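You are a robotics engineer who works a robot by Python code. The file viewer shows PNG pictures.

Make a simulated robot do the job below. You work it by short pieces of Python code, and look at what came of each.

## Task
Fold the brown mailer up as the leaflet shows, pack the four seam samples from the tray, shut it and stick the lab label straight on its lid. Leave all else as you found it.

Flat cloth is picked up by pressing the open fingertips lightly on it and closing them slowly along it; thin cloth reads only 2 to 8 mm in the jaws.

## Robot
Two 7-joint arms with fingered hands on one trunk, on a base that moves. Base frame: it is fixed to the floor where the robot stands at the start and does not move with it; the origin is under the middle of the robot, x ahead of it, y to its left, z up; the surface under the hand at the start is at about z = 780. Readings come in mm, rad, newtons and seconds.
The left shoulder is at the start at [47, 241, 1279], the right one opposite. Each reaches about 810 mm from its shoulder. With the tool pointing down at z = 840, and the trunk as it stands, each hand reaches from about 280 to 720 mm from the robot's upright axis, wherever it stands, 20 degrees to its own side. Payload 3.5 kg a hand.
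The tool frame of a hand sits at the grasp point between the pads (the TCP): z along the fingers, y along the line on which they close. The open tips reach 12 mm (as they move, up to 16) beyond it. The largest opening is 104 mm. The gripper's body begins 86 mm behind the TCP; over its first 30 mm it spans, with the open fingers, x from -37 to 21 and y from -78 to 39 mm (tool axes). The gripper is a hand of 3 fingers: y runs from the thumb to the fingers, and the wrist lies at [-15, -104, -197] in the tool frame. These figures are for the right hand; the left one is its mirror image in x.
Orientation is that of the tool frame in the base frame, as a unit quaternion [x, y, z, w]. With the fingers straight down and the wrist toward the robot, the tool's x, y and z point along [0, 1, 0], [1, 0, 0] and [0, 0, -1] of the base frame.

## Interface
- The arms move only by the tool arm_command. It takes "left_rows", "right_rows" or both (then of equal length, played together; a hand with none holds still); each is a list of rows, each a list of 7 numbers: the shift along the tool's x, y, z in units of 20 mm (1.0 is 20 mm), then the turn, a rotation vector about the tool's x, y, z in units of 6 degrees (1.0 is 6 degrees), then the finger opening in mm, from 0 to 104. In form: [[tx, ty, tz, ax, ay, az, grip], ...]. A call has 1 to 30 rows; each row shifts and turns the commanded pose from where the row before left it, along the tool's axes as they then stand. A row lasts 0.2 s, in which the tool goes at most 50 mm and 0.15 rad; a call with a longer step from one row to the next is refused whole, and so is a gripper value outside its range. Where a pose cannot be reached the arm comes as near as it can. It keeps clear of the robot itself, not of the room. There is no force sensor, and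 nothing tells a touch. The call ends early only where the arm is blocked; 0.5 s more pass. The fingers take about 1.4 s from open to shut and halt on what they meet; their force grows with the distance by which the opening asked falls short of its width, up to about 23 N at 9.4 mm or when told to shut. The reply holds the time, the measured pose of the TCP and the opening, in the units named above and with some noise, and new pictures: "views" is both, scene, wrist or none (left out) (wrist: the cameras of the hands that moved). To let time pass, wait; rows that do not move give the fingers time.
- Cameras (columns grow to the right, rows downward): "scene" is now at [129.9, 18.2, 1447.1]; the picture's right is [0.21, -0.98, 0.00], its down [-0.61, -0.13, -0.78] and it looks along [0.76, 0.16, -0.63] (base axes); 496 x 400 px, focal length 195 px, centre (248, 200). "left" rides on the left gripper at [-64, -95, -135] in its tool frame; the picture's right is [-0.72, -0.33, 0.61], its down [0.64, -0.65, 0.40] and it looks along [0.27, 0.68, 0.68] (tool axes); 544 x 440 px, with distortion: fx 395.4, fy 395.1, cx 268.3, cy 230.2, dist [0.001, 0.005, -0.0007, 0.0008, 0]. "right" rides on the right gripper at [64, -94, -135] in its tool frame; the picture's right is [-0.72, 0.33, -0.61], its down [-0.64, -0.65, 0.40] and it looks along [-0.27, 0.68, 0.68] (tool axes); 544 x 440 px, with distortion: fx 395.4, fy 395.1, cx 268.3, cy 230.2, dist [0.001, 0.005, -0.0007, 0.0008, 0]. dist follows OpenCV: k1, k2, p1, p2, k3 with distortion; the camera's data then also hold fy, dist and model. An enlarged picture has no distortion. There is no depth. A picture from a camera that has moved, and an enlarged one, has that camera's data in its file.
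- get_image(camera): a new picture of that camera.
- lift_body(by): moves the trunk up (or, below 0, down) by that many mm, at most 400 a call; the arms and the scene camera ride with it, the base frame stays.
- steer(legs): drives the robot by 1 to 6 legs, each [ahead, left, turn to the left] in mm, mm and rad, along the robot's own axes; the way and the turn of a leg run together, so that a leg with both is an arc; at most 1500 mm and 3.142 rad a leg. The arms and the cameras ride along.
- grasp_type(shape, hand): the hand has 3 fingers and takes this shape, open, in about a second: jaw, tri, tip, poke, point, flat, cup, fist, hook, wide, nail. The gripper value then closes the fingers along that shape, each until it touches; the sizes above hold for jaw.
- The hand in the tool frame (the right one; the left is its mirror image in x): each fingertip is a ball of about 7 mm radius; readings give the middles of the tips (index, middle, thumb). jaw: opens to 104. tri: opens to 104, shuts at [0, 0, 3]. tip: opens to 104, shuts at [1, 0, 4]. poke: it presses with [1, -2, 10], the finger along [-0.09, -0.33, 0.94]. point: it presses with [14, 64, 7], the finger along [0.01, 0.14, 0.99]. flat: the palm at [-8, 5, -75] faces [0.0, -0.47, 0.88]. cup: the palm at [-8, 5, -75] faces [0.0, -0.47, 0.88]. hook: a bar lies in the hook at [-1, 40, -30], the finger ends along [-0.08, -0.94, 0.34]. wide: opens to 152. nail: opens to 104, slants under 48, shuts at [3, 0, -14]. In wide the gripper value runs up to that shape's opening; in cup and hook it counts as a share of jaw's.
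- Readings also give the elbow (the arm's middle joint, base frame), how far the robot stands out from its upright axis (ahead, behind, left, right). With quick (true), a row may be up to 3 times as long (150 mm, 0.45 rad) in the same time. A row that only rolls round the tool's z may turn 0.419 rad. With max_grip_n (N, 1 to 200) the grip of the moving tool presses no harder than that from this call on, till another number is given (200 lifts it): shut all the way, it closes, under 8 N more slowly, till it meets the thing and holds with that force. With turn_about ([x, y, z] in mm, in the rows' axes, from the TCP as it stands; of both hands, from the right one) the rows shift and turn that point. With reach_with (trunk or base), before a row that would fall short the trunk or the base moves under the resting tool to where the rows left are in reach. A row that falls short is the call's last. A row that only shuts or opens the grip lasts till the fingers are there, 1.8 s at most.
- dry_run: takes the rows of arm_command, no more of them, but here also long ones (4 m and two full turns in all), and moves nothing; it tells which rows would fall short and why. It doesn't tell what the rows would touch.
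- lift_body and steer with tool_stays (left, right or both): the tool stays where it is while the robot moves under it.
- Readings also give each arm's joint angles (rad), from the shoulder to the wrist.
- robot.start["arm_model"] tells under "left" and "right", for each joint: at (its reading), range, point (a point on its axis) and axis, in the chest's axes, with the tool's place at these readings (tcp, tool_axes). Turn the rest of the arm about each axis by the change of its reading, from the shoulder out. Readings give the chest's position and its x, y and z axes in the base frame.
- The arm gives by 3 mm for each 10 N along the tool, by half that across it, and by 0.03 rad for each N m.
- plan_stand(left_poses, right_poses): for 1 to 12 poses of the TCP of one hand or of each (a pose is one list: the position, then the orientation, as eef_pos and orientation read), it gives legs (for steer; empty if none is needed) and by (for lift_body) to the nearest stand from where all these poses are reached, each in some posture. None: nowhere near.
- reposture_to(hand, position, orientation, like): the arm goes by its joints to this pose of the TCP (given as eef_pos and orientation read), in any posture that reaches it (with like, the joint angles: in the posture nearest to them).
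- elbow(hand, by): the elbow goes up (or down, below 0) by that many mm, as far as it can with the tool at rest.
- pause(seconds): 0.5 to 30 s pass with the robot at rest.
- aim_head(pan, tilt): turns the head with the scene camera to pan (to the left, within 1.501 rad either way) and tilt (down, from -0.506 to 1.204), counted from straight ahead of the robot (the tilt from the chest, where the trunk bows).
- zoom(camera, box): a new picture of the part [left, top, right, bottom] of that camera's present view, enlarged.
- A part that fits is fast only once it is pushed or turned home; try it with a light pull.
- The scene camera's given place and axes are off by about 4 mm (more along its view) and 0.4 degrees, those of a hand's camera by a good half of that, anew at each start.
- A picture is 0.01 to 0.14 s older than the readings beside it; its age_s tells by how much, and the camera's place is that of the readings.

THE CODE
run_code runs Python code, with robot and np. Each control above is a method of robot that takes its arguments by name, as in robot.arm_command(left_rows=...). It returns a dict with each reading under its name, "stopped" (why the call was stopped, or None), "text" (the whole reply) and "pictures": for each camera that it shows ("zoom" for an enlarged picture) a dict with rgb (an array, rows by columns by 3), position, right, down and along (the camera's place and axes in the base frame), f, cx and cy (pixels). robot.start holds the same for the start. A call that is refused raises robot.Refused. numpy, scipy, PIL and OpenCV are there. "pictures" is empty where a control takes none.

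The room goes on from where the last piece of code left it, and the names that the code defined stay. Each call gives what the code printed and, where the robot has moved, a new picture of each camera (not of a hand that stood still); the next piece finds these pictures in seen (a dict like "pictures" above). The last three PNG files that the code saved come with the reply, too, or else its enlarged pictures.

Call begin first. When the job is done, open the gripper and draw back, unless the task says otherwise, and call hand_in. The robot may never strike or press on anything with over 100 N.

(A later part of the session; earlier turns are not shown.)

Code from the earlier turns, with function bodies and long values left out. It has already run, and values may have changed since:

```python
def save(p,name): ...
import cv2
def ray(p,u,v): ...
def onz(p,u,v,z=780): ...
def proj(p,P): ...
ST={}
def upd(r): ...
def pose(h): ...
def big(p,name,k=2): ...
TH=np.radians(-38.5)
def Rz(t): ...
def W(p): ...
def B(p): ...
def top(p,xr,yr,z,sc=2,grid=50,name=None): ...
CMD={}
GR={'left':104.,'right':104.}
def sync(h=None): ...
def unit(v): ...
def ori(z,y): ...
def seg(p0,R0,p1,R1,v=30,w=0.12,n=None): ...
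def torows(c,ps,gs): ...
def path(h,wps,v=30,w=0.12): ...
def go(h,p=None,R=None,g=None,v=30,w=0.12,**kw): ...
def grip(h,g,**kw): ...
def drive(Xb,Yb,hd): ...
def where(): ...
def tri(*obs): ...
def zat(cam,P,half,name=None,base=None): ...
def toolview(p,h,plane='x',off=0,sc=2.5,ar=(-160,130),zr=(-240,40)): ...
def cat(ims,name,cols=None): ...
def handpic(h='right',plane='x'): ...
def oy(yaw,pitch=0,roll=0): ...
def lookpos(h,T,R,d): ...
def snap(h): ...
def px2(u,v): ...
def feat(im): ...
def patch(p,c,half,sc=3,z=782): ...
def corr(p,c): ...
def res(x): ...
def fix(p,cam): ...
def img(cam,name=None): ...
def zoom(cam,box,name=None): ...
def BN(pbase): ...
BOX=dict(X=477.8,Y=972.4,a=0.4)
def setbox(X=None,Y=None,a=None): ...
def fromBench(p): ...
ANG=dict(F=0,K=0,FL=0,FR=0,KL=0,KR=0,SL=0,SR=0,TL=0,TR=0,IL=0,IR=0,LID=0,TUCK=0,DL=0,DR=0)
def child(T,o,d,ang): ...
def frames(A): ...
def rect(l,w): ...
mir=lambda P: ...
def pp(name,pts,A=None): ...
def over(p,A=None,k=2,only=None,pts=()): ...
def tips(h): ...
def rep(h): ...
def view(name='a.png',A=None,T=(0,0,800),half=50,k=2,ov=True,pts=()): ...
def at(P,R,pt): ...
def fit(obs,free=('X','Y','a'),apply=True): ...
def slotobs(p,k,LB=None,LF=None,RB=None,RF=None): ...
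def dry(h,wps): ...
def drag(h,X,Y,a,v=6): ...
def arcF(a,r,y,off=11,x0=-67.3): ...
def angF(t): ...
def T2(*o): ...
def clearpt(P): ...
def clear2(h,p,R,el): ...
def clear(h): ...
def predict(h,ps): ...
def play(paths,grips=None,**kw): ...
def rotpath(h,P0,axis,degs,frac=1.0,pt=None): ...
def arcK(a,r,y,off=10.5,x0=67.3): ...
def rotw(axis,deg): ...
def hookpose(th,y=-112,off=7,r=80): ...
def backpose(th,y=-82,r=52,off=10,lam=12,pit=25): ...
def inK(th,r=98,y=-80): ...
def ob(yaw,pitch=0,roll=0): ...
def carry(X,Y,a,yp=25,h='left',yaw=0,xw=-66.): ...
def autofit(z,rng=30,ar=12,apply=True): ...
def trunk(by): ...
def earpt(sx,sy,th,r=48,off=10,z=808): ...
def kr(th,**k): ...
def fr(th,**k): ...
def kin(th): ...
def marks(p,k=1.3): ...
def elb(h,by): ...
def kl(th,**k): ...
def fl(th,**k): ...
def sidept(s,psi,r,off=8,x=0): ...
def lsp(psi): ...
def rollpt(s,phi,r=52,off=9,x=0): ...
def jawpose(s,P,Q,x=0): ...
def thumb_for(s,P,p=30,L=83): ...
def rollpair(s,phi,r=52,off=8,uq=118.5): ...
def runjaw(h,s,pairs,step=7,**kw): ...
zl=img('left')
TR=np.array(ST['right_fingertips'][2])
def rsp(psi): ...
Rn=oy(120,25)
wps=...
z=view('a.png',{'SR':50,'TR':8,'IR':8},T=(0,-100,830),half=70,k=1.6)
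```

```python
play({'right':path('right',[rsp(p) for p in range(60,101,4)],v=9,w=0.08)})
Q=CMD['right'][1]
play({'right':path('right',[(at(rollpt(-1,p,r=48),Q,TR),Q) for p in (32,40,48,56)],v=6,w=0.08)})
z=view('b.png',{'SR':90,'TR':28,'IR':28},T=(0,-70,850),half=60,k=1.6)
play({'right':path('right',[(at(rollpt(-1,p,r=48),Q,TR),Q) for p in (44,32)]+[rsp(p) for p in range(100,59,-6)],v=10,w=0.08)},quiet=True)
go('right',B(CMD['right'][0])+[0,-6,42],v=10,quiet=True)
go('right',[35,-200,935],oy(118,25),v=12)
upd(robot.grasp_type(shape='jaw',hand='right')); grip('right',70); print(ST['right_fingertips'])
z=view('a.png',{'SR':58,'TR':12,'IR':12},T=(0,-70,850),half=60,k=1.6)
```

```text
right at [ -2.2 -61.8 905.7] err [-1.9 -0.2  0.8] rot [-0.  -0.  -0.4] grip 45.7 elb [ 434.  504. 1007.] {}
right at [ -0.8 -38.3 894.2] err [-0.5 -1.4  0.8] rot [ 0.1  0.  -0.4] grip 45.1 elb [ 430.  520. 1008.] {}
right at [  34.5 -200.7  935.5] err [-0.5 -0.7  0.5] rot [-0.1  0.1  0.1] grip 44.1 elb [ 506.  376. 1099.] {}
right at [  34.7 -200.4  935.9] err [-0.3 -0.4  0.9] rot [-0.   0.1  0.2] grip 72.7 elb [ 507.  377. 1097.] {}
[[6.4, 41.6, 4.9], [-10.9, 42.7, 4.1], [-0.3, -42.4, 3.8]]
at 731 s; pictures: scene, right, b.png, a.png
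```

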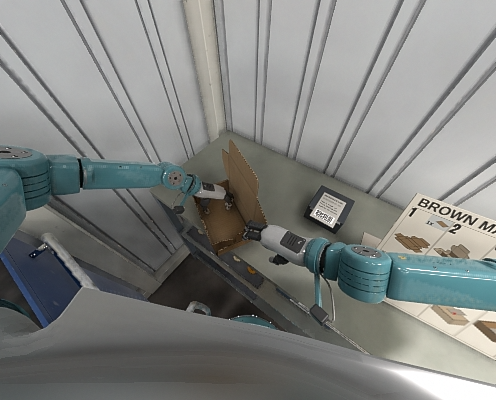

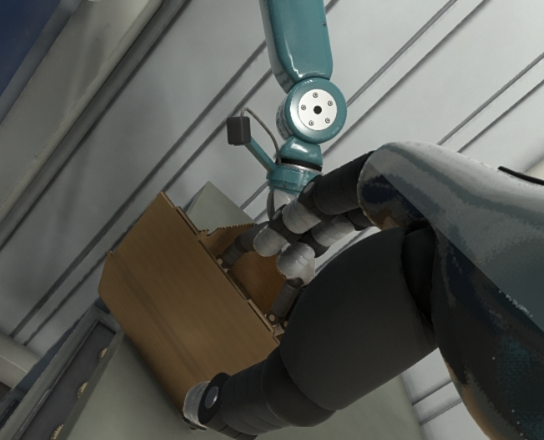

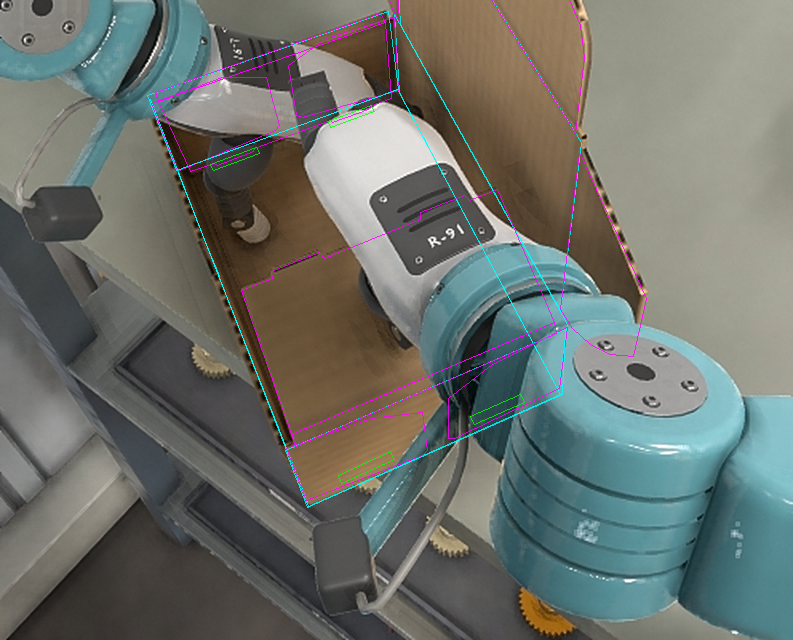

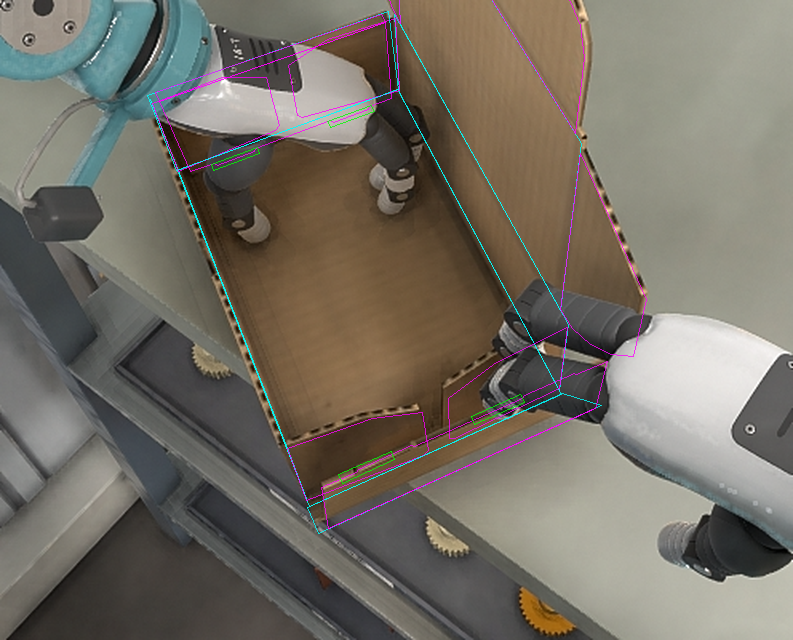

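```python
ANG.update(SR=58,TR=12,IR=12)
zl=img('left')
a=zat('scene',(0,-100,830),28); big(a,'a.png'); over(zl,k=1.6).save('b.png')
```

```text
at 731 s; pictures: a.png, b.png
```

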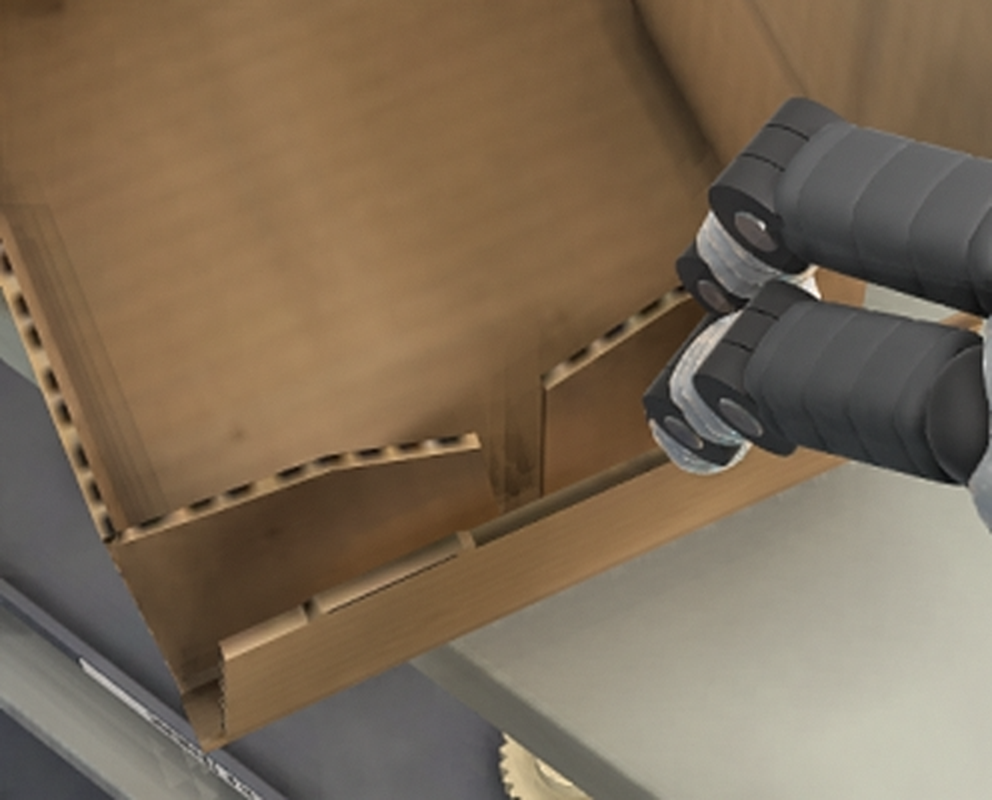

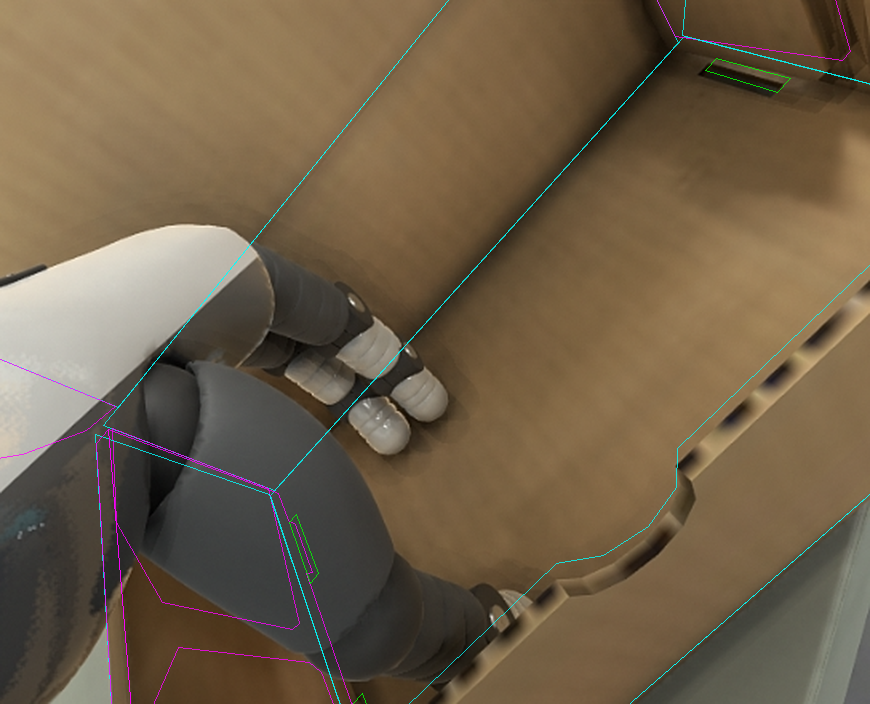

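```python
o=BN(W([-1,2.5,0])); setbox(o[0],o[1])
def runjaw(h,s,pairs,step=7,**kw):
    ps=[];gs=[]; p,R=CMD[h]; g0=GR[h]
    for pr in pairs:
        P,Q=pr[:2]; (q,Rq),g=jawpose(s,P,Q); q=W(q)
        if len(pr)>2: T_=rotw([0,0,1],pr[2]); q=W(P)+T_.apply(q-W(P)); Rq=T_*Rq
        n=max(len(seg(p,R,q,Rq,step,0.07)),int(np.ceil(abs(g-g0)/5)))
        sg=seg(p,R,q,Rq,n=n); ps+=sg; gs+=list(np.linspace(g0,g,n+1)[1:]); p,R,g0=q,Rq,g
    return play({h:ps},{h:gs},**kw)
P0=np.array([0,-176,894.])
runjaw('right',-1,[(P0+[0,-5,28],thumb_for(-1,P0+[0,-5,28]),24),(P0,thumb_for(-1,P0),22)],step=10); sync('right')
prs=[(sidept(-1,p,123),thumb_for(-1,sidept(-1,p,123)),np.interp(p,[68,100],[20,3])) for p in range(68,101,4)]+[rollpair(-1,p) for p in range(32,81,8)]
runjaw('right',-1,prs); sync('right'); print(tips('right'))
runjaw('right',-1,[rollpair(-1,p) for p in (86,92,98,104)],step=4); print(tips('right'))
z=view('a.png',{'SR':90,'TR':52,'IR':52},T=(0,-70,850),half=45,k=1.6)
```

```text
right at [  12.3 -211.1  880.5] err [-0.7  0.7  3.5] rot [ 0.1  0.  -0.2] grip 70.9 elb [ 443.  362. 1030.] {}
right at [ -0.6 -92.3 851.4] err [ 0.7  0.3 -3.5] rot [-0.3 -0.  -0. ] grip 70.7 elb [392. 474. 974.] {}
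[[  -6.8  -53.9  869. ]
 [   9.7  -53.4  868.5]
 [  -0.9 -127.5  827.6]]
right at [ -1.  -87.2 839.6] err [ 0.3 -0.7  1.2] rot [-0.  -0.1  0.1] grip 59.4 elb [402. 495. 984.] {}
[[  -7.6  -51.5  850.5]
 [  10.8  -51.4  850.6]
 [  -0.6 -120.5  821.6]]
at 742 s; pictures: scene, right, a.png
```

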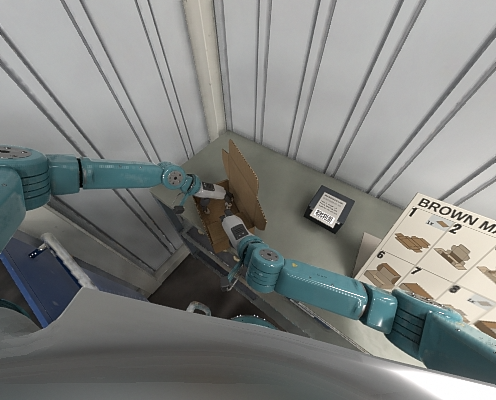

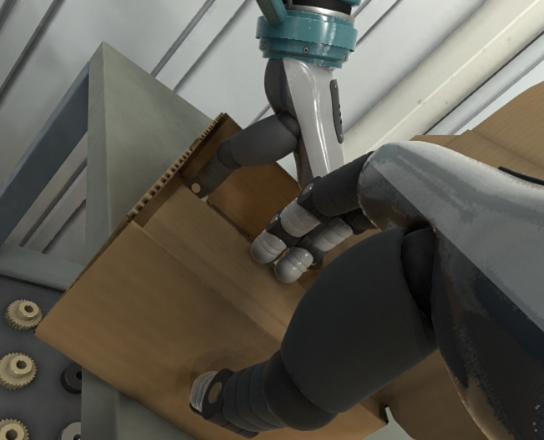

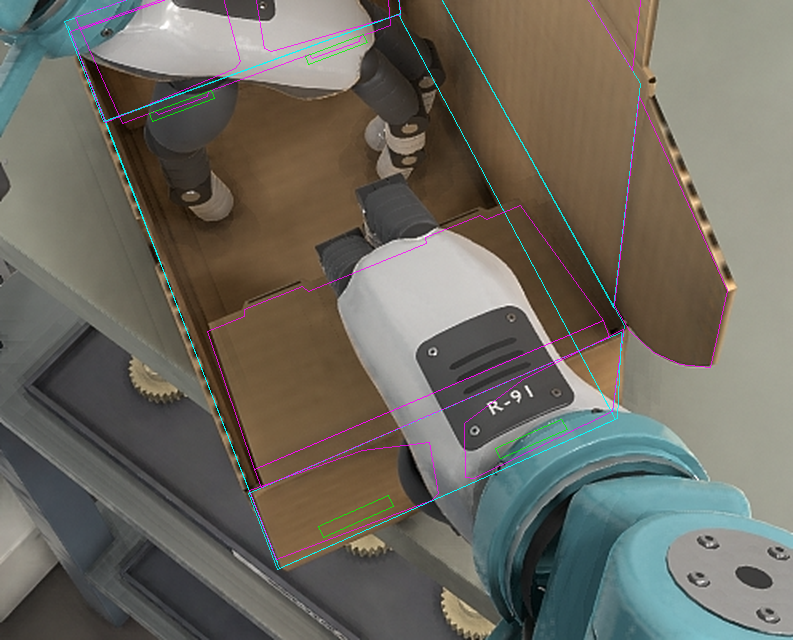

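```python
runjaw('right',-1,[rollpair(-1,p) for p in range(110,159,6)],step=4); print(tips('right')[:,1:].ravel())
runjaw('right',-1,[(np.array([0,-u,zf]),np.array([0,-117.,zq])) for u,zf,zq in ((81,804.5,807),(86,805,807),(91,806,807),(96,806.5,807))],step=2); print(ST['right_grip_width'],tips('right')[:,1:].ravel())
grip('right',0); print(tips('right')[:,1:].ravel())
for i in range(4):
    if ST['right_grip_width']<14: break
    go('right',B(CMD['right'][0])+[0,0,2],v=2,quiet=True); print(B(pose('right')[0]),B(CMD['right'][0]),ST['right_grip_width'],tips('right')[:,1:].ravel())
z=view('a.png',T=(0,-70,830),half=45,k=1.6,ov=False)
```

```text
right at [ -2.2 -97.7 810.9] err [-0.9 -0.9  0.5] rot [0.1 0.2 0. ] grip 29.4 elb [ 417.  547. 1004.] {}
[ -76.8  807.5  -76.   808.5 -115.   808.9]
right at [  -1.5 -108.4  809. ] err [-0.2 -2.  -2. ] rot [ 0.5 -0.   0.1] grip 19.3 elb [ 417.  536. 1006.] {}
19.3 [ -95.4  806.5  -94.6  807.1 -118.6  808.4]
right at [  -1.5 -107.8  811.7] err [-0.2 -1.4  0.7] rot [0.3 0.  0. ] grip 11.3 elb [ 417.  544. 1007.] {}
[ -97.7  808.1  -96.3  809.7 -115.8  810.5]
at 748 s; pictures: scene, right, a.png
```

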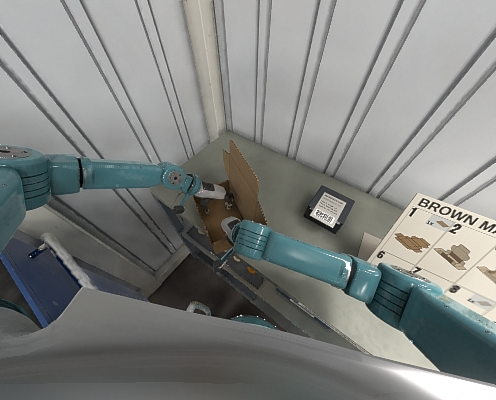

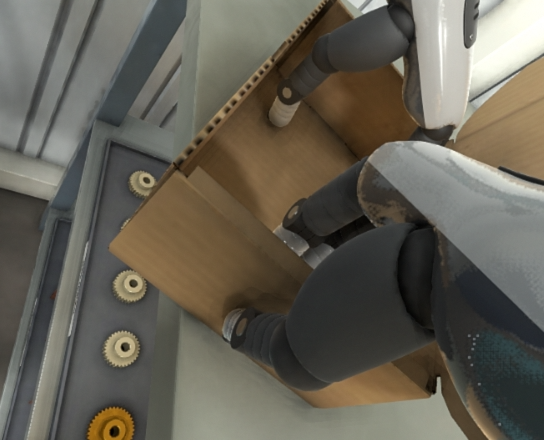

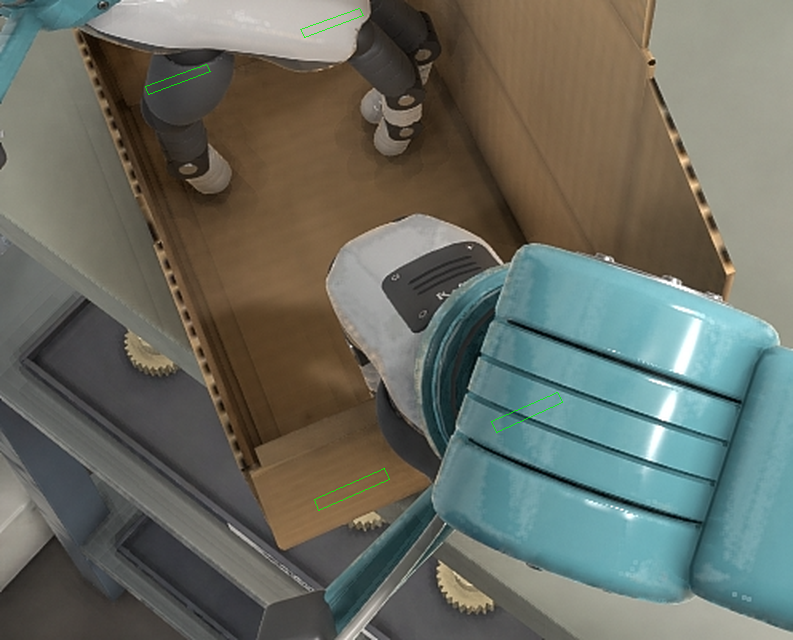

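```python
go('right',B(CMD['right'][0])+[0,0,-5],v=2); print(ST['right_grip_width'],tips('right')[:,1:].ravel())
go('right',B(CMD['right'][0])+[0,0,3],v=2,quiet=True)
for g in (16,24,34): grip('right',g,quiet=True)
z=view('b.png',T=(0,-70,830),half=45,k=1.2,ov=False)
go('right',[-1,-107,885],oy(92,0),g=44,v=8,quiet=True)
go('right',fromBench([450,730,900]),ob(70,0),v=15)
go('left',[-3,42,805],v=4,quiet=True); sync('left')
go('left',[-10,42,870],v=12,quiet=True)
go('left',[-20,22,870],oy(-35,0),v=12)
ANG.update(SR=90,TR=90,IR=90)
zl=img('left'); a=zat('left',(0,-100,800),110,base=zl); over(a,only=[],k=1.8).save('c.png')
z=view('a.png',T=(0,0,830),half=70,k=1.6)
```

```text
right at [  -2.5 -108.   811. ] err [-1.2 -1.6  5. ] rot [ 0.1 -0.   0.1] grip 11.5 elb [ 419.  541. 1004.] {}
11.5 [ -97.9  807.4  -96.4  809.  -115.9  809.8]
right at [ 141.3 -233.1  901.4] err [-1.4 -2.4  1.4] rot [ 0.1  0.2 -0.2] grip 43.8 elb [ 475.  353. 1071.] {}
left at [-20.6  20.4 869.2] err [-0.6 -1.6 -0.8] rot [-0.1 -0.1 -0. ] grip 59.7 elb [ 133. 1172. 1178.] {}
at 761 s; pictures: scene, right, left, b.png, c.png, a.png
```

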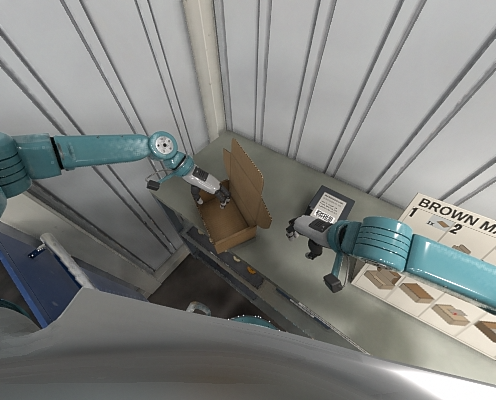

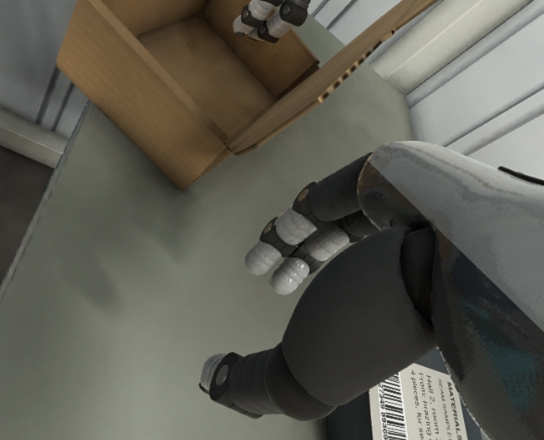

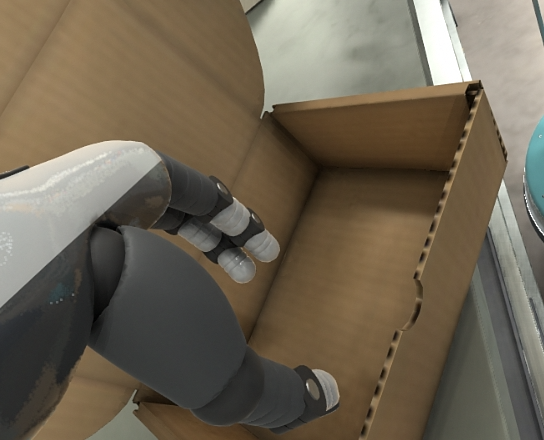

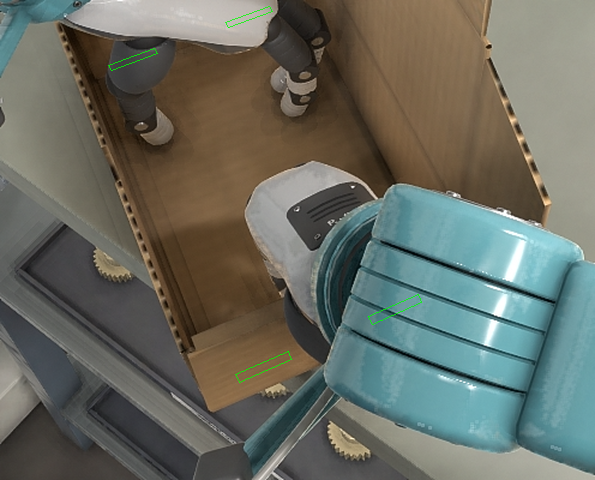

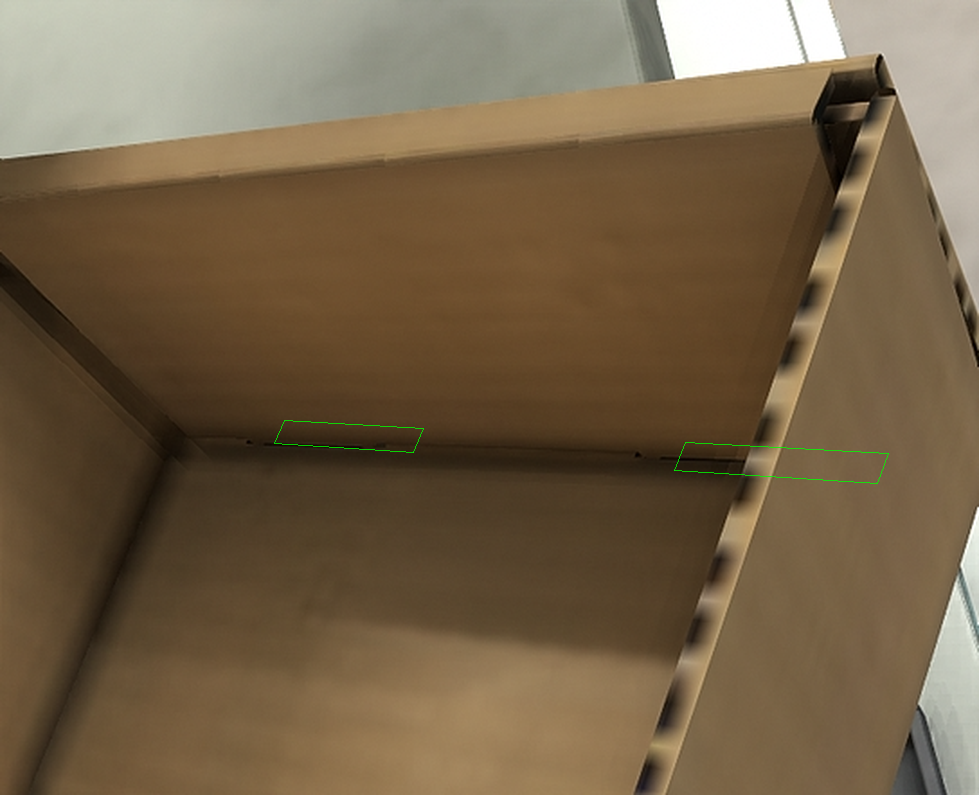

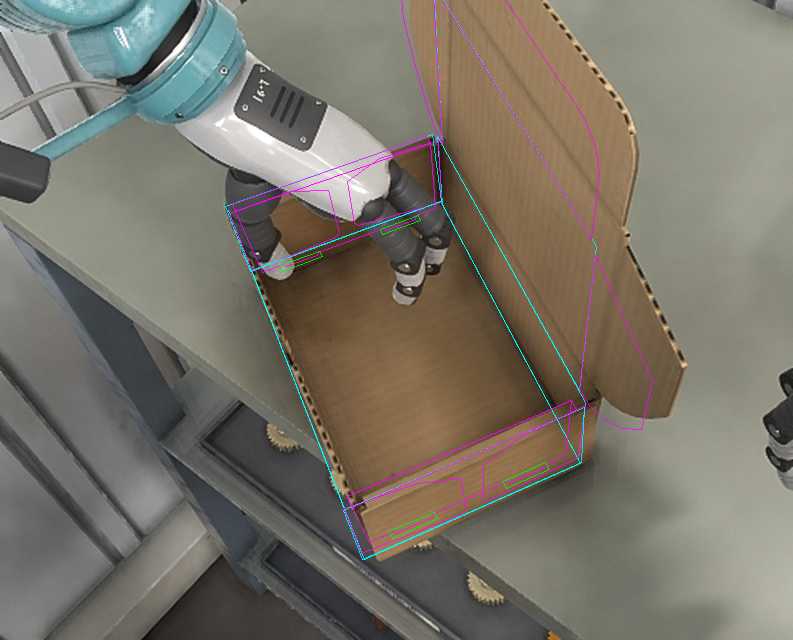

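```python
fit([(z,1.6,379,561,'base',(-68,-110)),(z,1.6,594,460,'base',(68,-110)),(z,1.6,362,511,'SR',(70,-68)),(z,1.6,596,401,'SR',(70,68)),(z,1.6,231,207,'SL',(70,68)),(z,1.6,684,367,'DR',(59,103))],free=('X','Y','a','K'))
go('left',[-50,25,895],oy(-10),g=44,v=12,quiet=True)
go('left',[-72,25,890],oy(0),v=12,quiet=True); sync('left')
go('left',[-68,25,865],v=10,quiet=True); go('left',[-66.5,25,834],v=8,quiet=True); grip('left',0); print(tips('left'))
go('left',[-66.5,25,838],v=4,quiet=True)
drag('left',465,990,0,v=6); drag('left',500,950,34,v=6)
go('left',[-66.5,25,833.5],v=3,quiet=True); grip('left',40,quiet=True)
go('left',[-72,25,890],v=10,quiet=True)
go('left',[-110,130,950],oy(-20),v=15)
z=view('a.png',T=(0,0,850),half=80)
```

```text
{'X': np.float64(434.4), 'Y': np.float64(996.6), 'a': np.float64(-26.3), 'K': np.float64(85.0)} res [ 0.  1.  1. -0. -2. -2.  1.  0. -0.  1.  0.  0.]
left at [-66.8  24.4 833.8] err [-0.3 -0.6 -0.2] rot [-0.   0.1 -0.1] grip 0.5 elb [  76. 1185. 1184.] {}
[[-62.7  17.7 829.5]
 [-62.9  35.  830.4]
 [-75.6  24.8 832. ]]
left at [-66.3  24.4 838.2] err [ 0.2 -0.6  0.2] rot [-0.3  0.  -0.1] grip 0.1 elb [  77. 1171. 1141.] {}
left at [-67.2  25.  839.5] err [-0.7 -0.   1.5] rot [-0.2 -0.2 -0.1] grip 0.1 elb [ 159. 1107. 1067.] {}
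Traceback (most recent call last):
  File "code117", line 10, in <module>
    go('left',[-110,130,950],oy(-20),v=15)
    ~~^^^^^^^^^^^^^^^^^^^^^^^^^^^^^^^^^^^^
  File "code8", line 50, in go
    return play({h:path(h,[(p,R)],v,w)},{h:g},**kw)
  File "code57", line 34, in play
    return _play(paths,grips,**kw)
  File "code26", line 14, in play
    if 'fall short' in t: raise RuntimeError('DRY: '+t[:600])
                          ^^^^^^^^^^^^^^^^^^^^^^^^^^^^^^^^^^^
RuntimeError: DRY: left hand would fall short: row 9 (row 9: joint 4 at its end (1 is at the shoulder); short by 11.0 mm and 0.035 rad; the last pose is in reach with the trunk moved by 50.0 mm; with reach_with the robot looks for a place from which the rows are in reach)
left fingertips at the last pose, as now bent (base frame): [[904.0, 554.0, 946.0], [912.0, 571.0, 947.0], [857.0, 582.0, 947.0]]
at 780 s; pictures: scene, left
```

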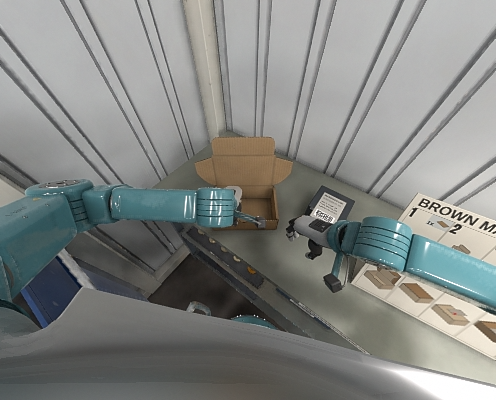

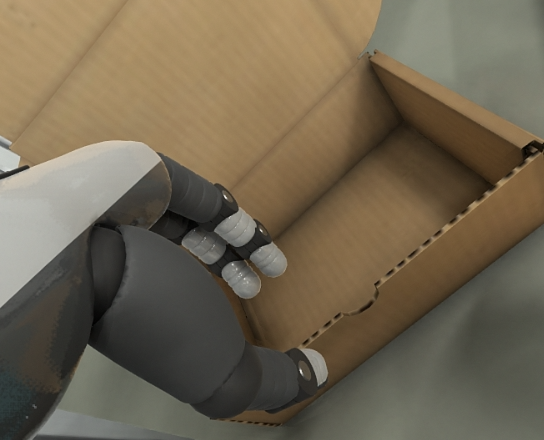

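```python
go('left',[-72,40,930],v=10,quiet=True)
go('right',B(CMD['right'][0])+[0,0,30],v=10,quiet=True)
r=upd(robot.lift_body(by=160)); sync()
def rob(x,y,z):
    X,Y,h=ST['robot x, y, heading']; return B(np.array([X,Y,0])+Rz(h)@np.array([x,y,z]))
def orob(yaw=0,pit=0): return ob(np.degrees(ST['robot x, y, heading'][2]-TH)+yaw,pit)
def travel():
    play({'left':path('left',[(rob(380,230,1125),orob(-5))],v=20),'right':path('right',[(rob(380,-200,1125),orob(10))],v=20)})
travel()
z=view('a.png',T=(0,0,850),half=60); ZBOX=z
```

```text
left at [ -91.8  142.9 1127.1] err [-0.2  0.3  2.1] rot [ 0.2 -0.  -0.1] grip 39.8 elb [  13. 1126. 1234.] {}
right at [-156.9 -281.2 1126.8] err [-2.1  1.5  1.8] rot [ 0.   0.2 -0.1] grip 43.8 elb [ 432.  287. 1247.] {}
at 787 s; pictures: scene, right, left, a.png
```

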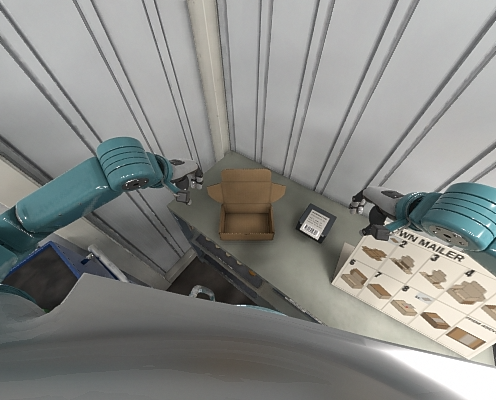

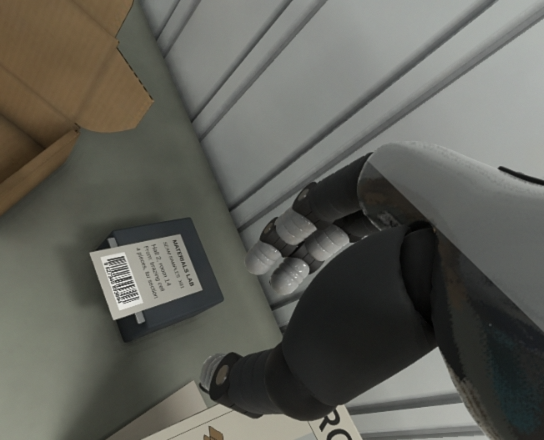

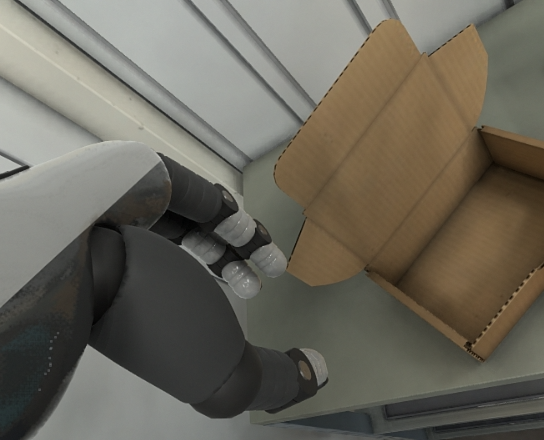

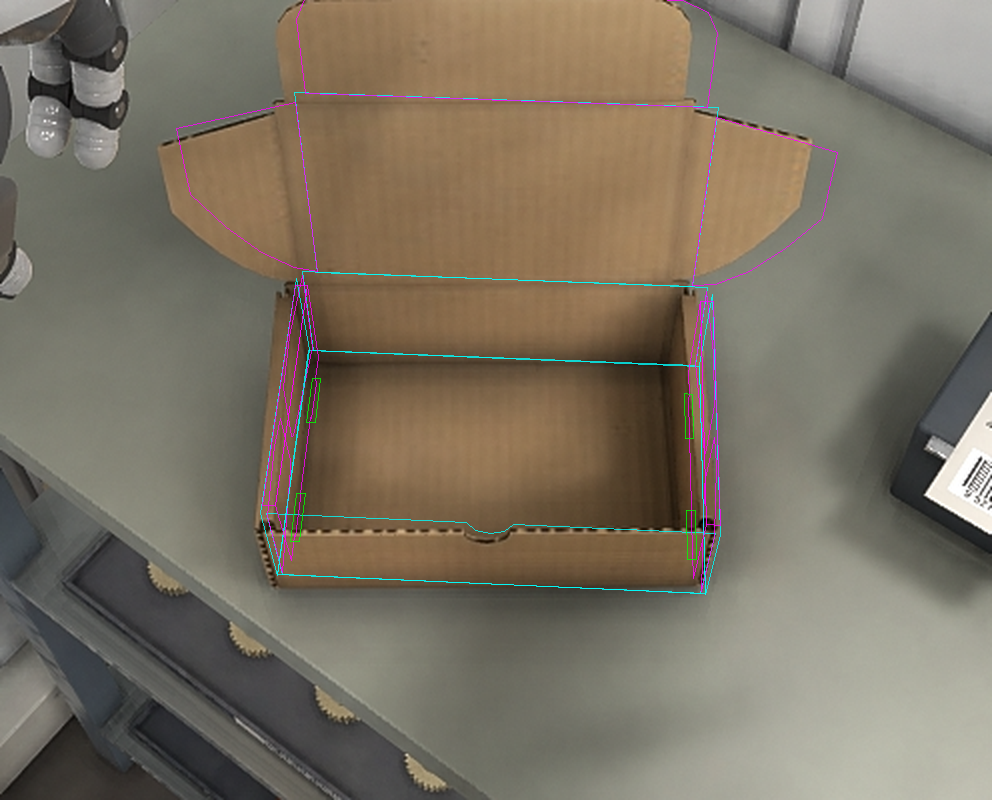

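```python
def cornerobs(p,k,FL=None,FR=None,BL=None,BR=None):
    return [(p,k,*uv,'base',q) for uv,q in ((FL,(-68,110,69)),(FR,(-68,-110,69)),(BL,(68,110,69)),(BR,(68,-110,69))) if uv]
fit(cornerobs(z,2,FL=(256,527),FR=(717,528),BL=(276,294),BR=(699,294))+[(z,2,160,148,'DL',(59,-103)),(z,2,811,141,'DR',(59,103))],free=('X','Y','a','K'))
BOXP=dict(BOX); setbox(0,0,0)
drive(75,560,25.5); drive(70,-20,2)
r=upd(robot.aim_head(pan=0.0,tilt=0.95))
z=zat('scene',[545,-10,800],45,'a.png'); ZT=z
```

```text
{'X': np.float64(494.7), 'Y': np.float64(952.3), 'a': np.float64(37.0), 'K': np.float64(84.6)} res [-3.  4.  4.  1. -1. -2. -0. -4. -6. -3.  6.  1.]
robot (bench) [ 74.8 561.2   0. ] 25.493858050530317 chest [417.2, 393.6, 1405.9]
robot (bench) [ 67.5 -11.4   0. ] 2.2317715682188926 chest [53.0, -59.9, 1404.8]
at 794 s; pictures: scene, right, left, a.png
```

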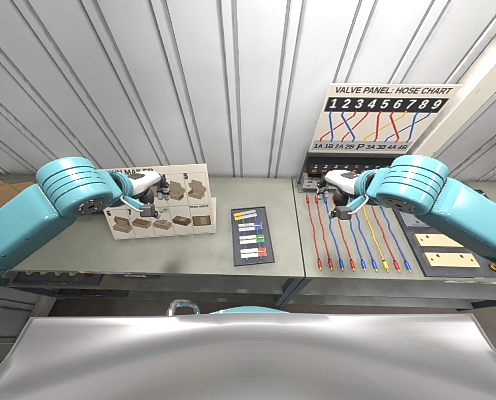

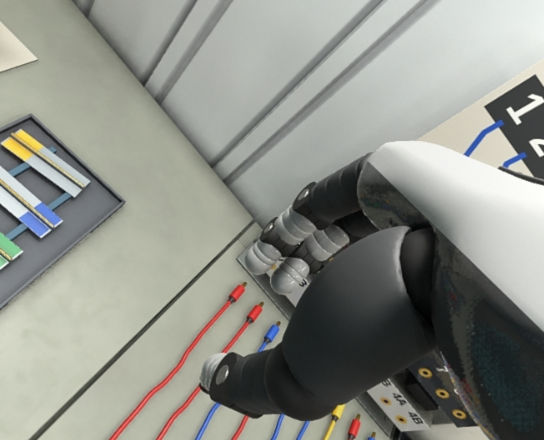

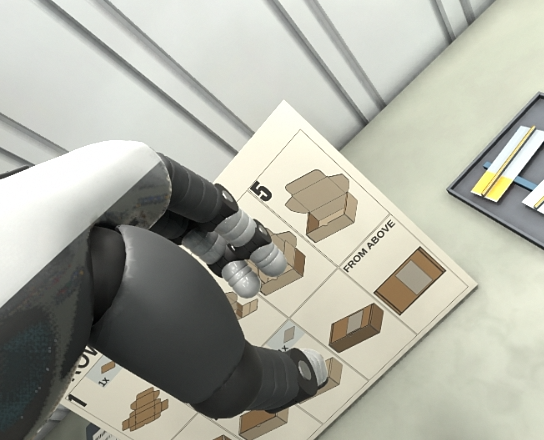

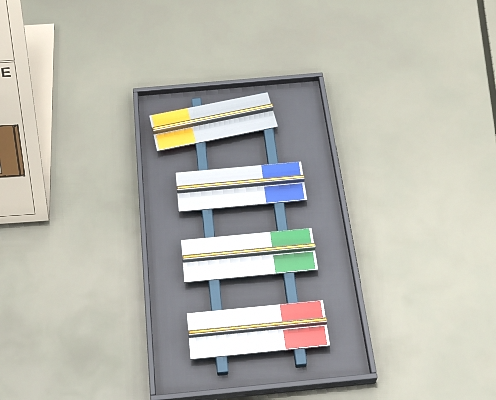

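```python
import inspect
where()
print(pose('left'),pose('right'))
S0=img('scene')
save(big(S0,2) if False else S0['rgb'],'s0.png') if False else None
```

```text
robot (bench) [ 67.5 -11.4   0. ] 2.17447578870581 chest [52.8, -60.2, 1404.8]
(array([ 487.8,  -97.3, 1127.2]), Rotation.from_matrix(array([[ 0.7,  0.8, -0. ],
                            [ 0.8, -0.7,  0. ],
                            [ 0. , -0. , -1. ]]))) (array([ 231.3, -441.5, 1126.6]), Rotation.from_matrix(array([[ 0.4,  0.9,  0. ],
                            [ 0.9, -0.4,  0. ],
                            [ 0. ,  0. , -1. ]])))
at 794 s; pictures: none, as the robot has not moved
```

```python
S0=img('scene'); big(S0,'s0.png',2)
Z1=zat('scene',(545,-10,795),50,None,S0); big(Z1,'z1.png',2)
top(Z1,(400,700),(-130,110),797,sc=3,grid=20,name='t1.png')
print(B(np.array(Z1['position'])))
```

```text
[ 163.6   -8.9 1544. ]
at 794 s; pictures: s0.png, z1.png, t1.png
```

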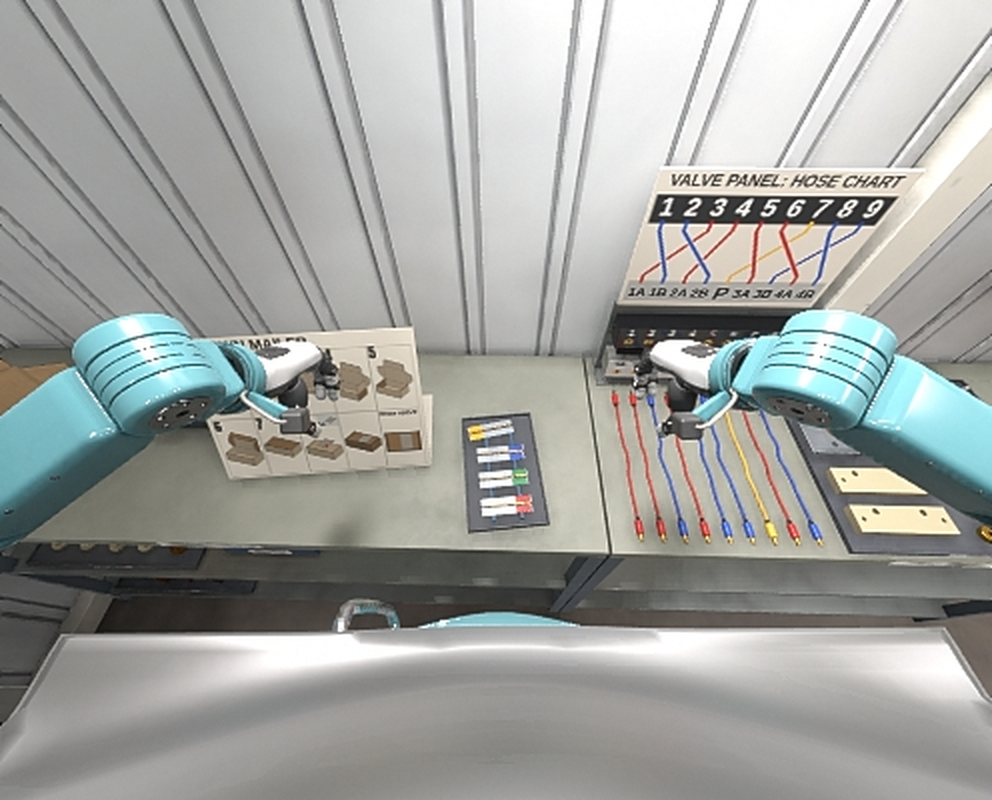

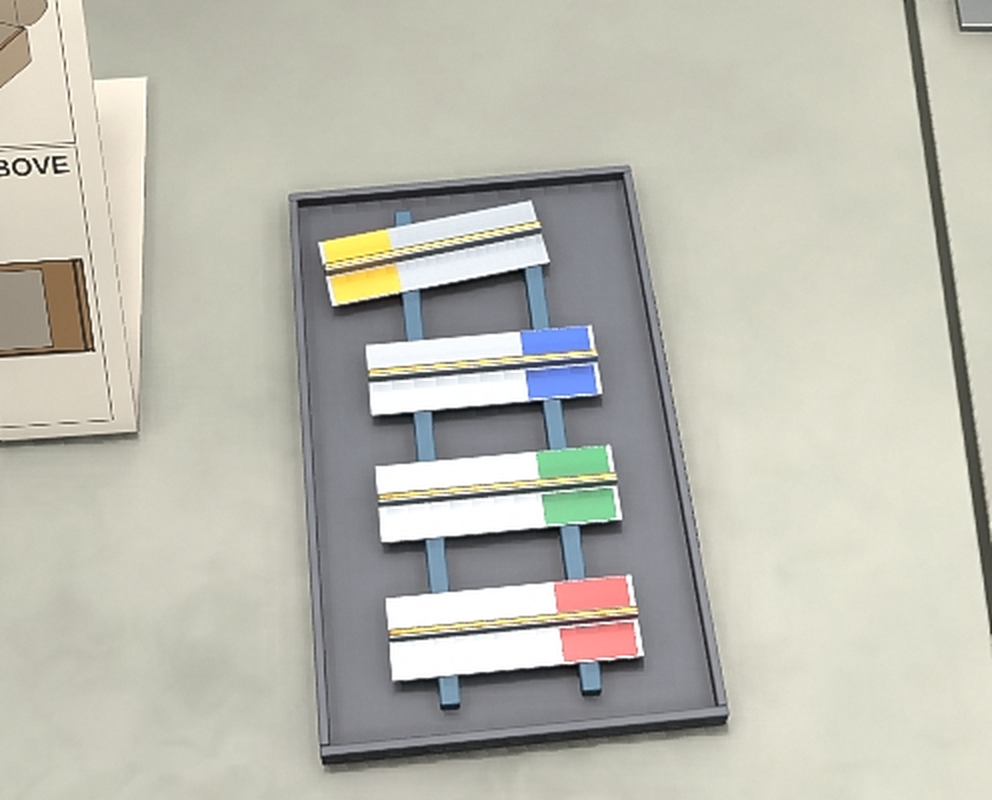

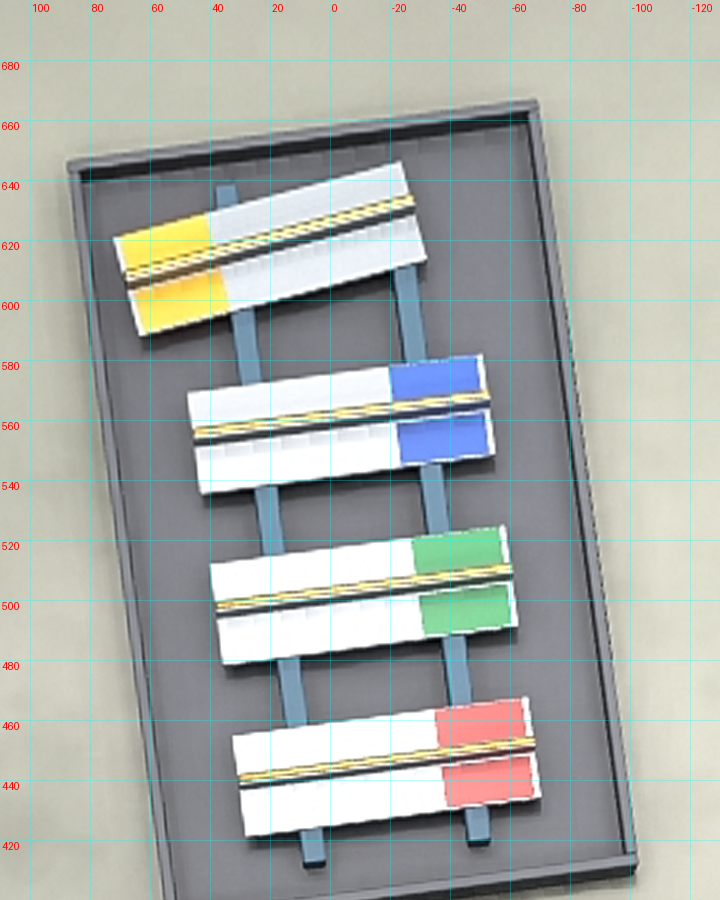

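```python
Za=zoom('scene',[100,200,165,252]); Zb=zoom('scene',[155,195,220,247]); big(Za,'la.png',2); big(Zb,'lb.png',2)
```

```text
at 794 s; pictures: la.png, lb.png
```

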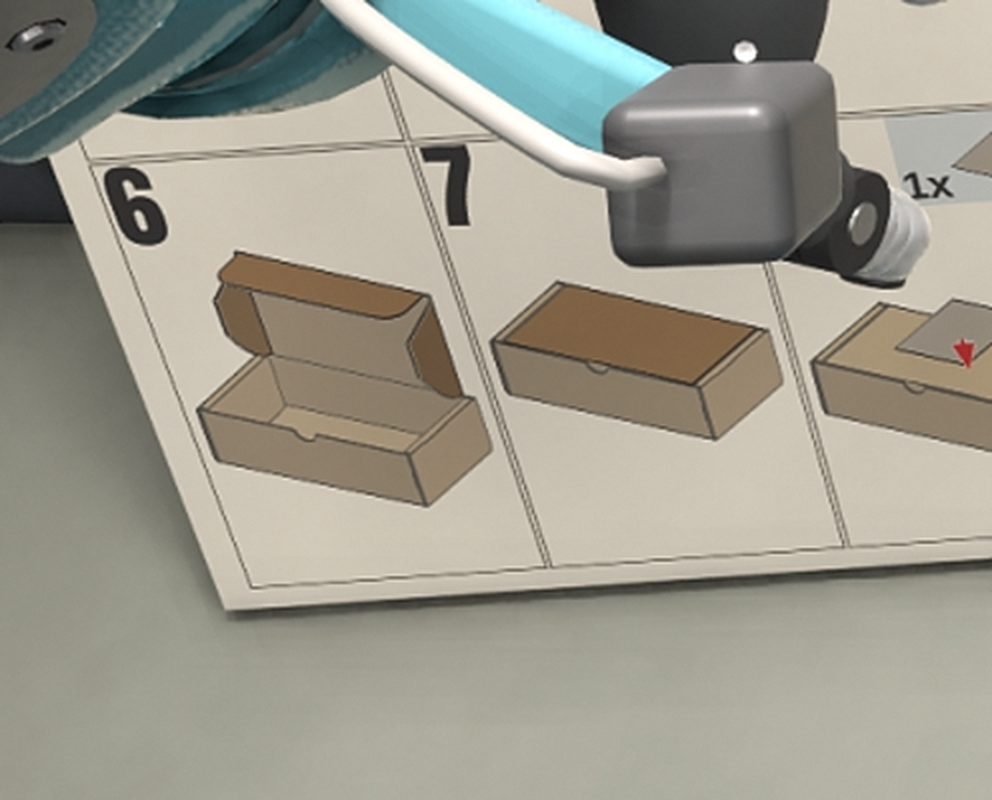

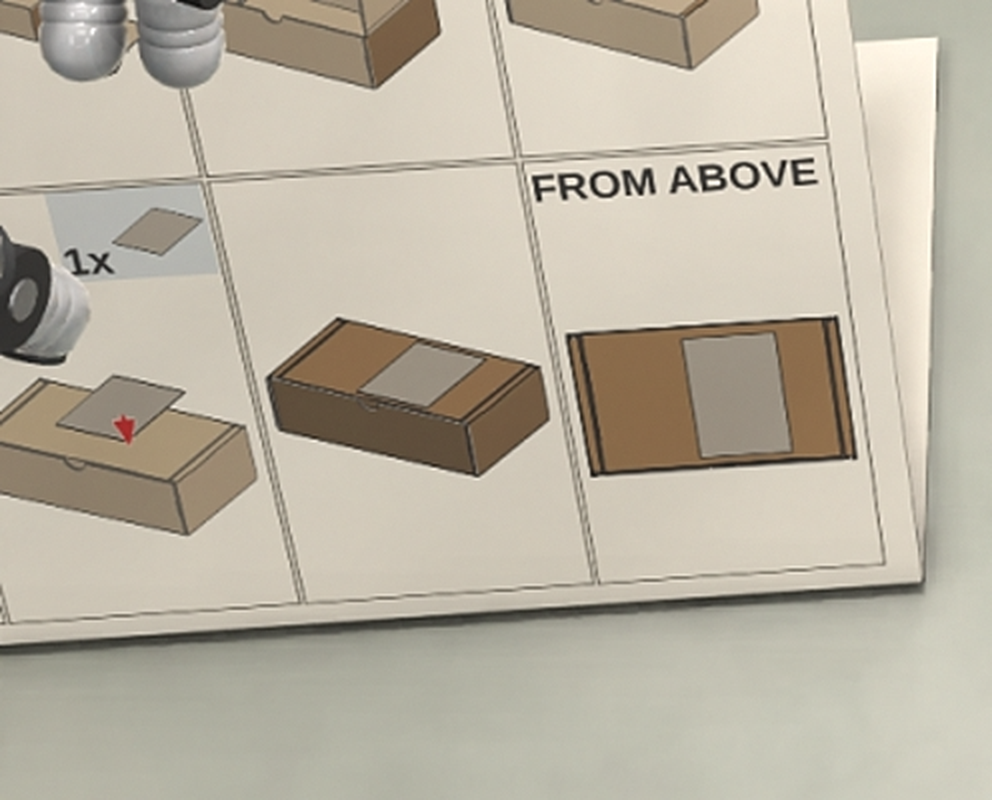

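```python
Hh=cv2.getPerspectiveTransform(np.float32([[567,335],[836,317],[857,458],[591,476]]),np.float32([[68.8,111],[68.8,-111],[-68.8,-111],[-68.8,111]]))
LABQ=cv2.perspectiveTransform(np.float32([[[683,340],[775,333],[792,451],[700,458]]]),Hh)[0]; print(LABQ,LABQ.mean(0))
trunk(-120)
print(dry('right',[((445,-16,900),ob(7))]))
```

```text
[[ 56.6  17. ]
 [ 57.4 -59.1]
 [-57.7 -58.1]
 [-58.4  18.7]] [ -0.5 -20.4]
left at [ 442.6  227.8 1128.8] err [0.4 0.  1.6] rot [0. 0. 0.] grip 39.8 elb [ 262.  452. 1156.] {}
right at [ 455.7 -202.9 1128.1] err [-0.1 -1.8  1.5] rot [-0.1  0.1  0.1] grip 43.8 elb [ 306. -464. 1167.] {}
robot (bench) [ 67.5 -11.4   0. ] 2.17447578870581 chest [66.8, -69.5, 1288.4]
every row is in reach
True
at 796 s; pictures: scene
```

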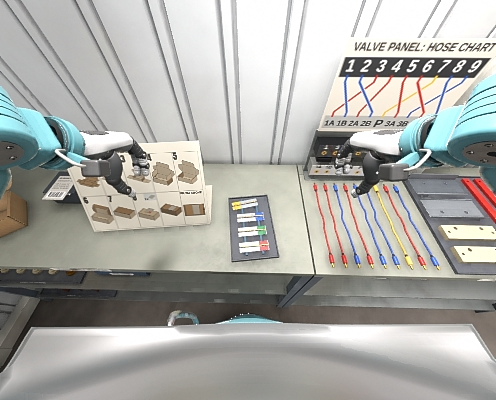

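```python
play({'right':path('right',[((445,-16,1000),ob(7)),((445,-16,860),ob(7))],v=25)},{'right':42}); rep('right')
H1=img('right'); big(H1,'h1.png',2)
print(tips('right'))
```

```text
right at [446.7 -16.8 860. ] err [ 1.7 -0.8  0. ] rot [ 0.   0.2 -0.1] grip 42.7 elb [ 329. -323. 1072.] {}
right at [446.7 -16.8 860. ] err [ 1.7 -0.8  0. ] rot [ 0.   0.2 -0.1] grip 42.7 elb [ 329. -323. 1072.] {}
[[473.7  -7.3 856. ]
 [476.4 -24.9 855.8]
 [417.9 -20.6 856.5]]
at 800 s; pictures: scene, right, h1.png
```

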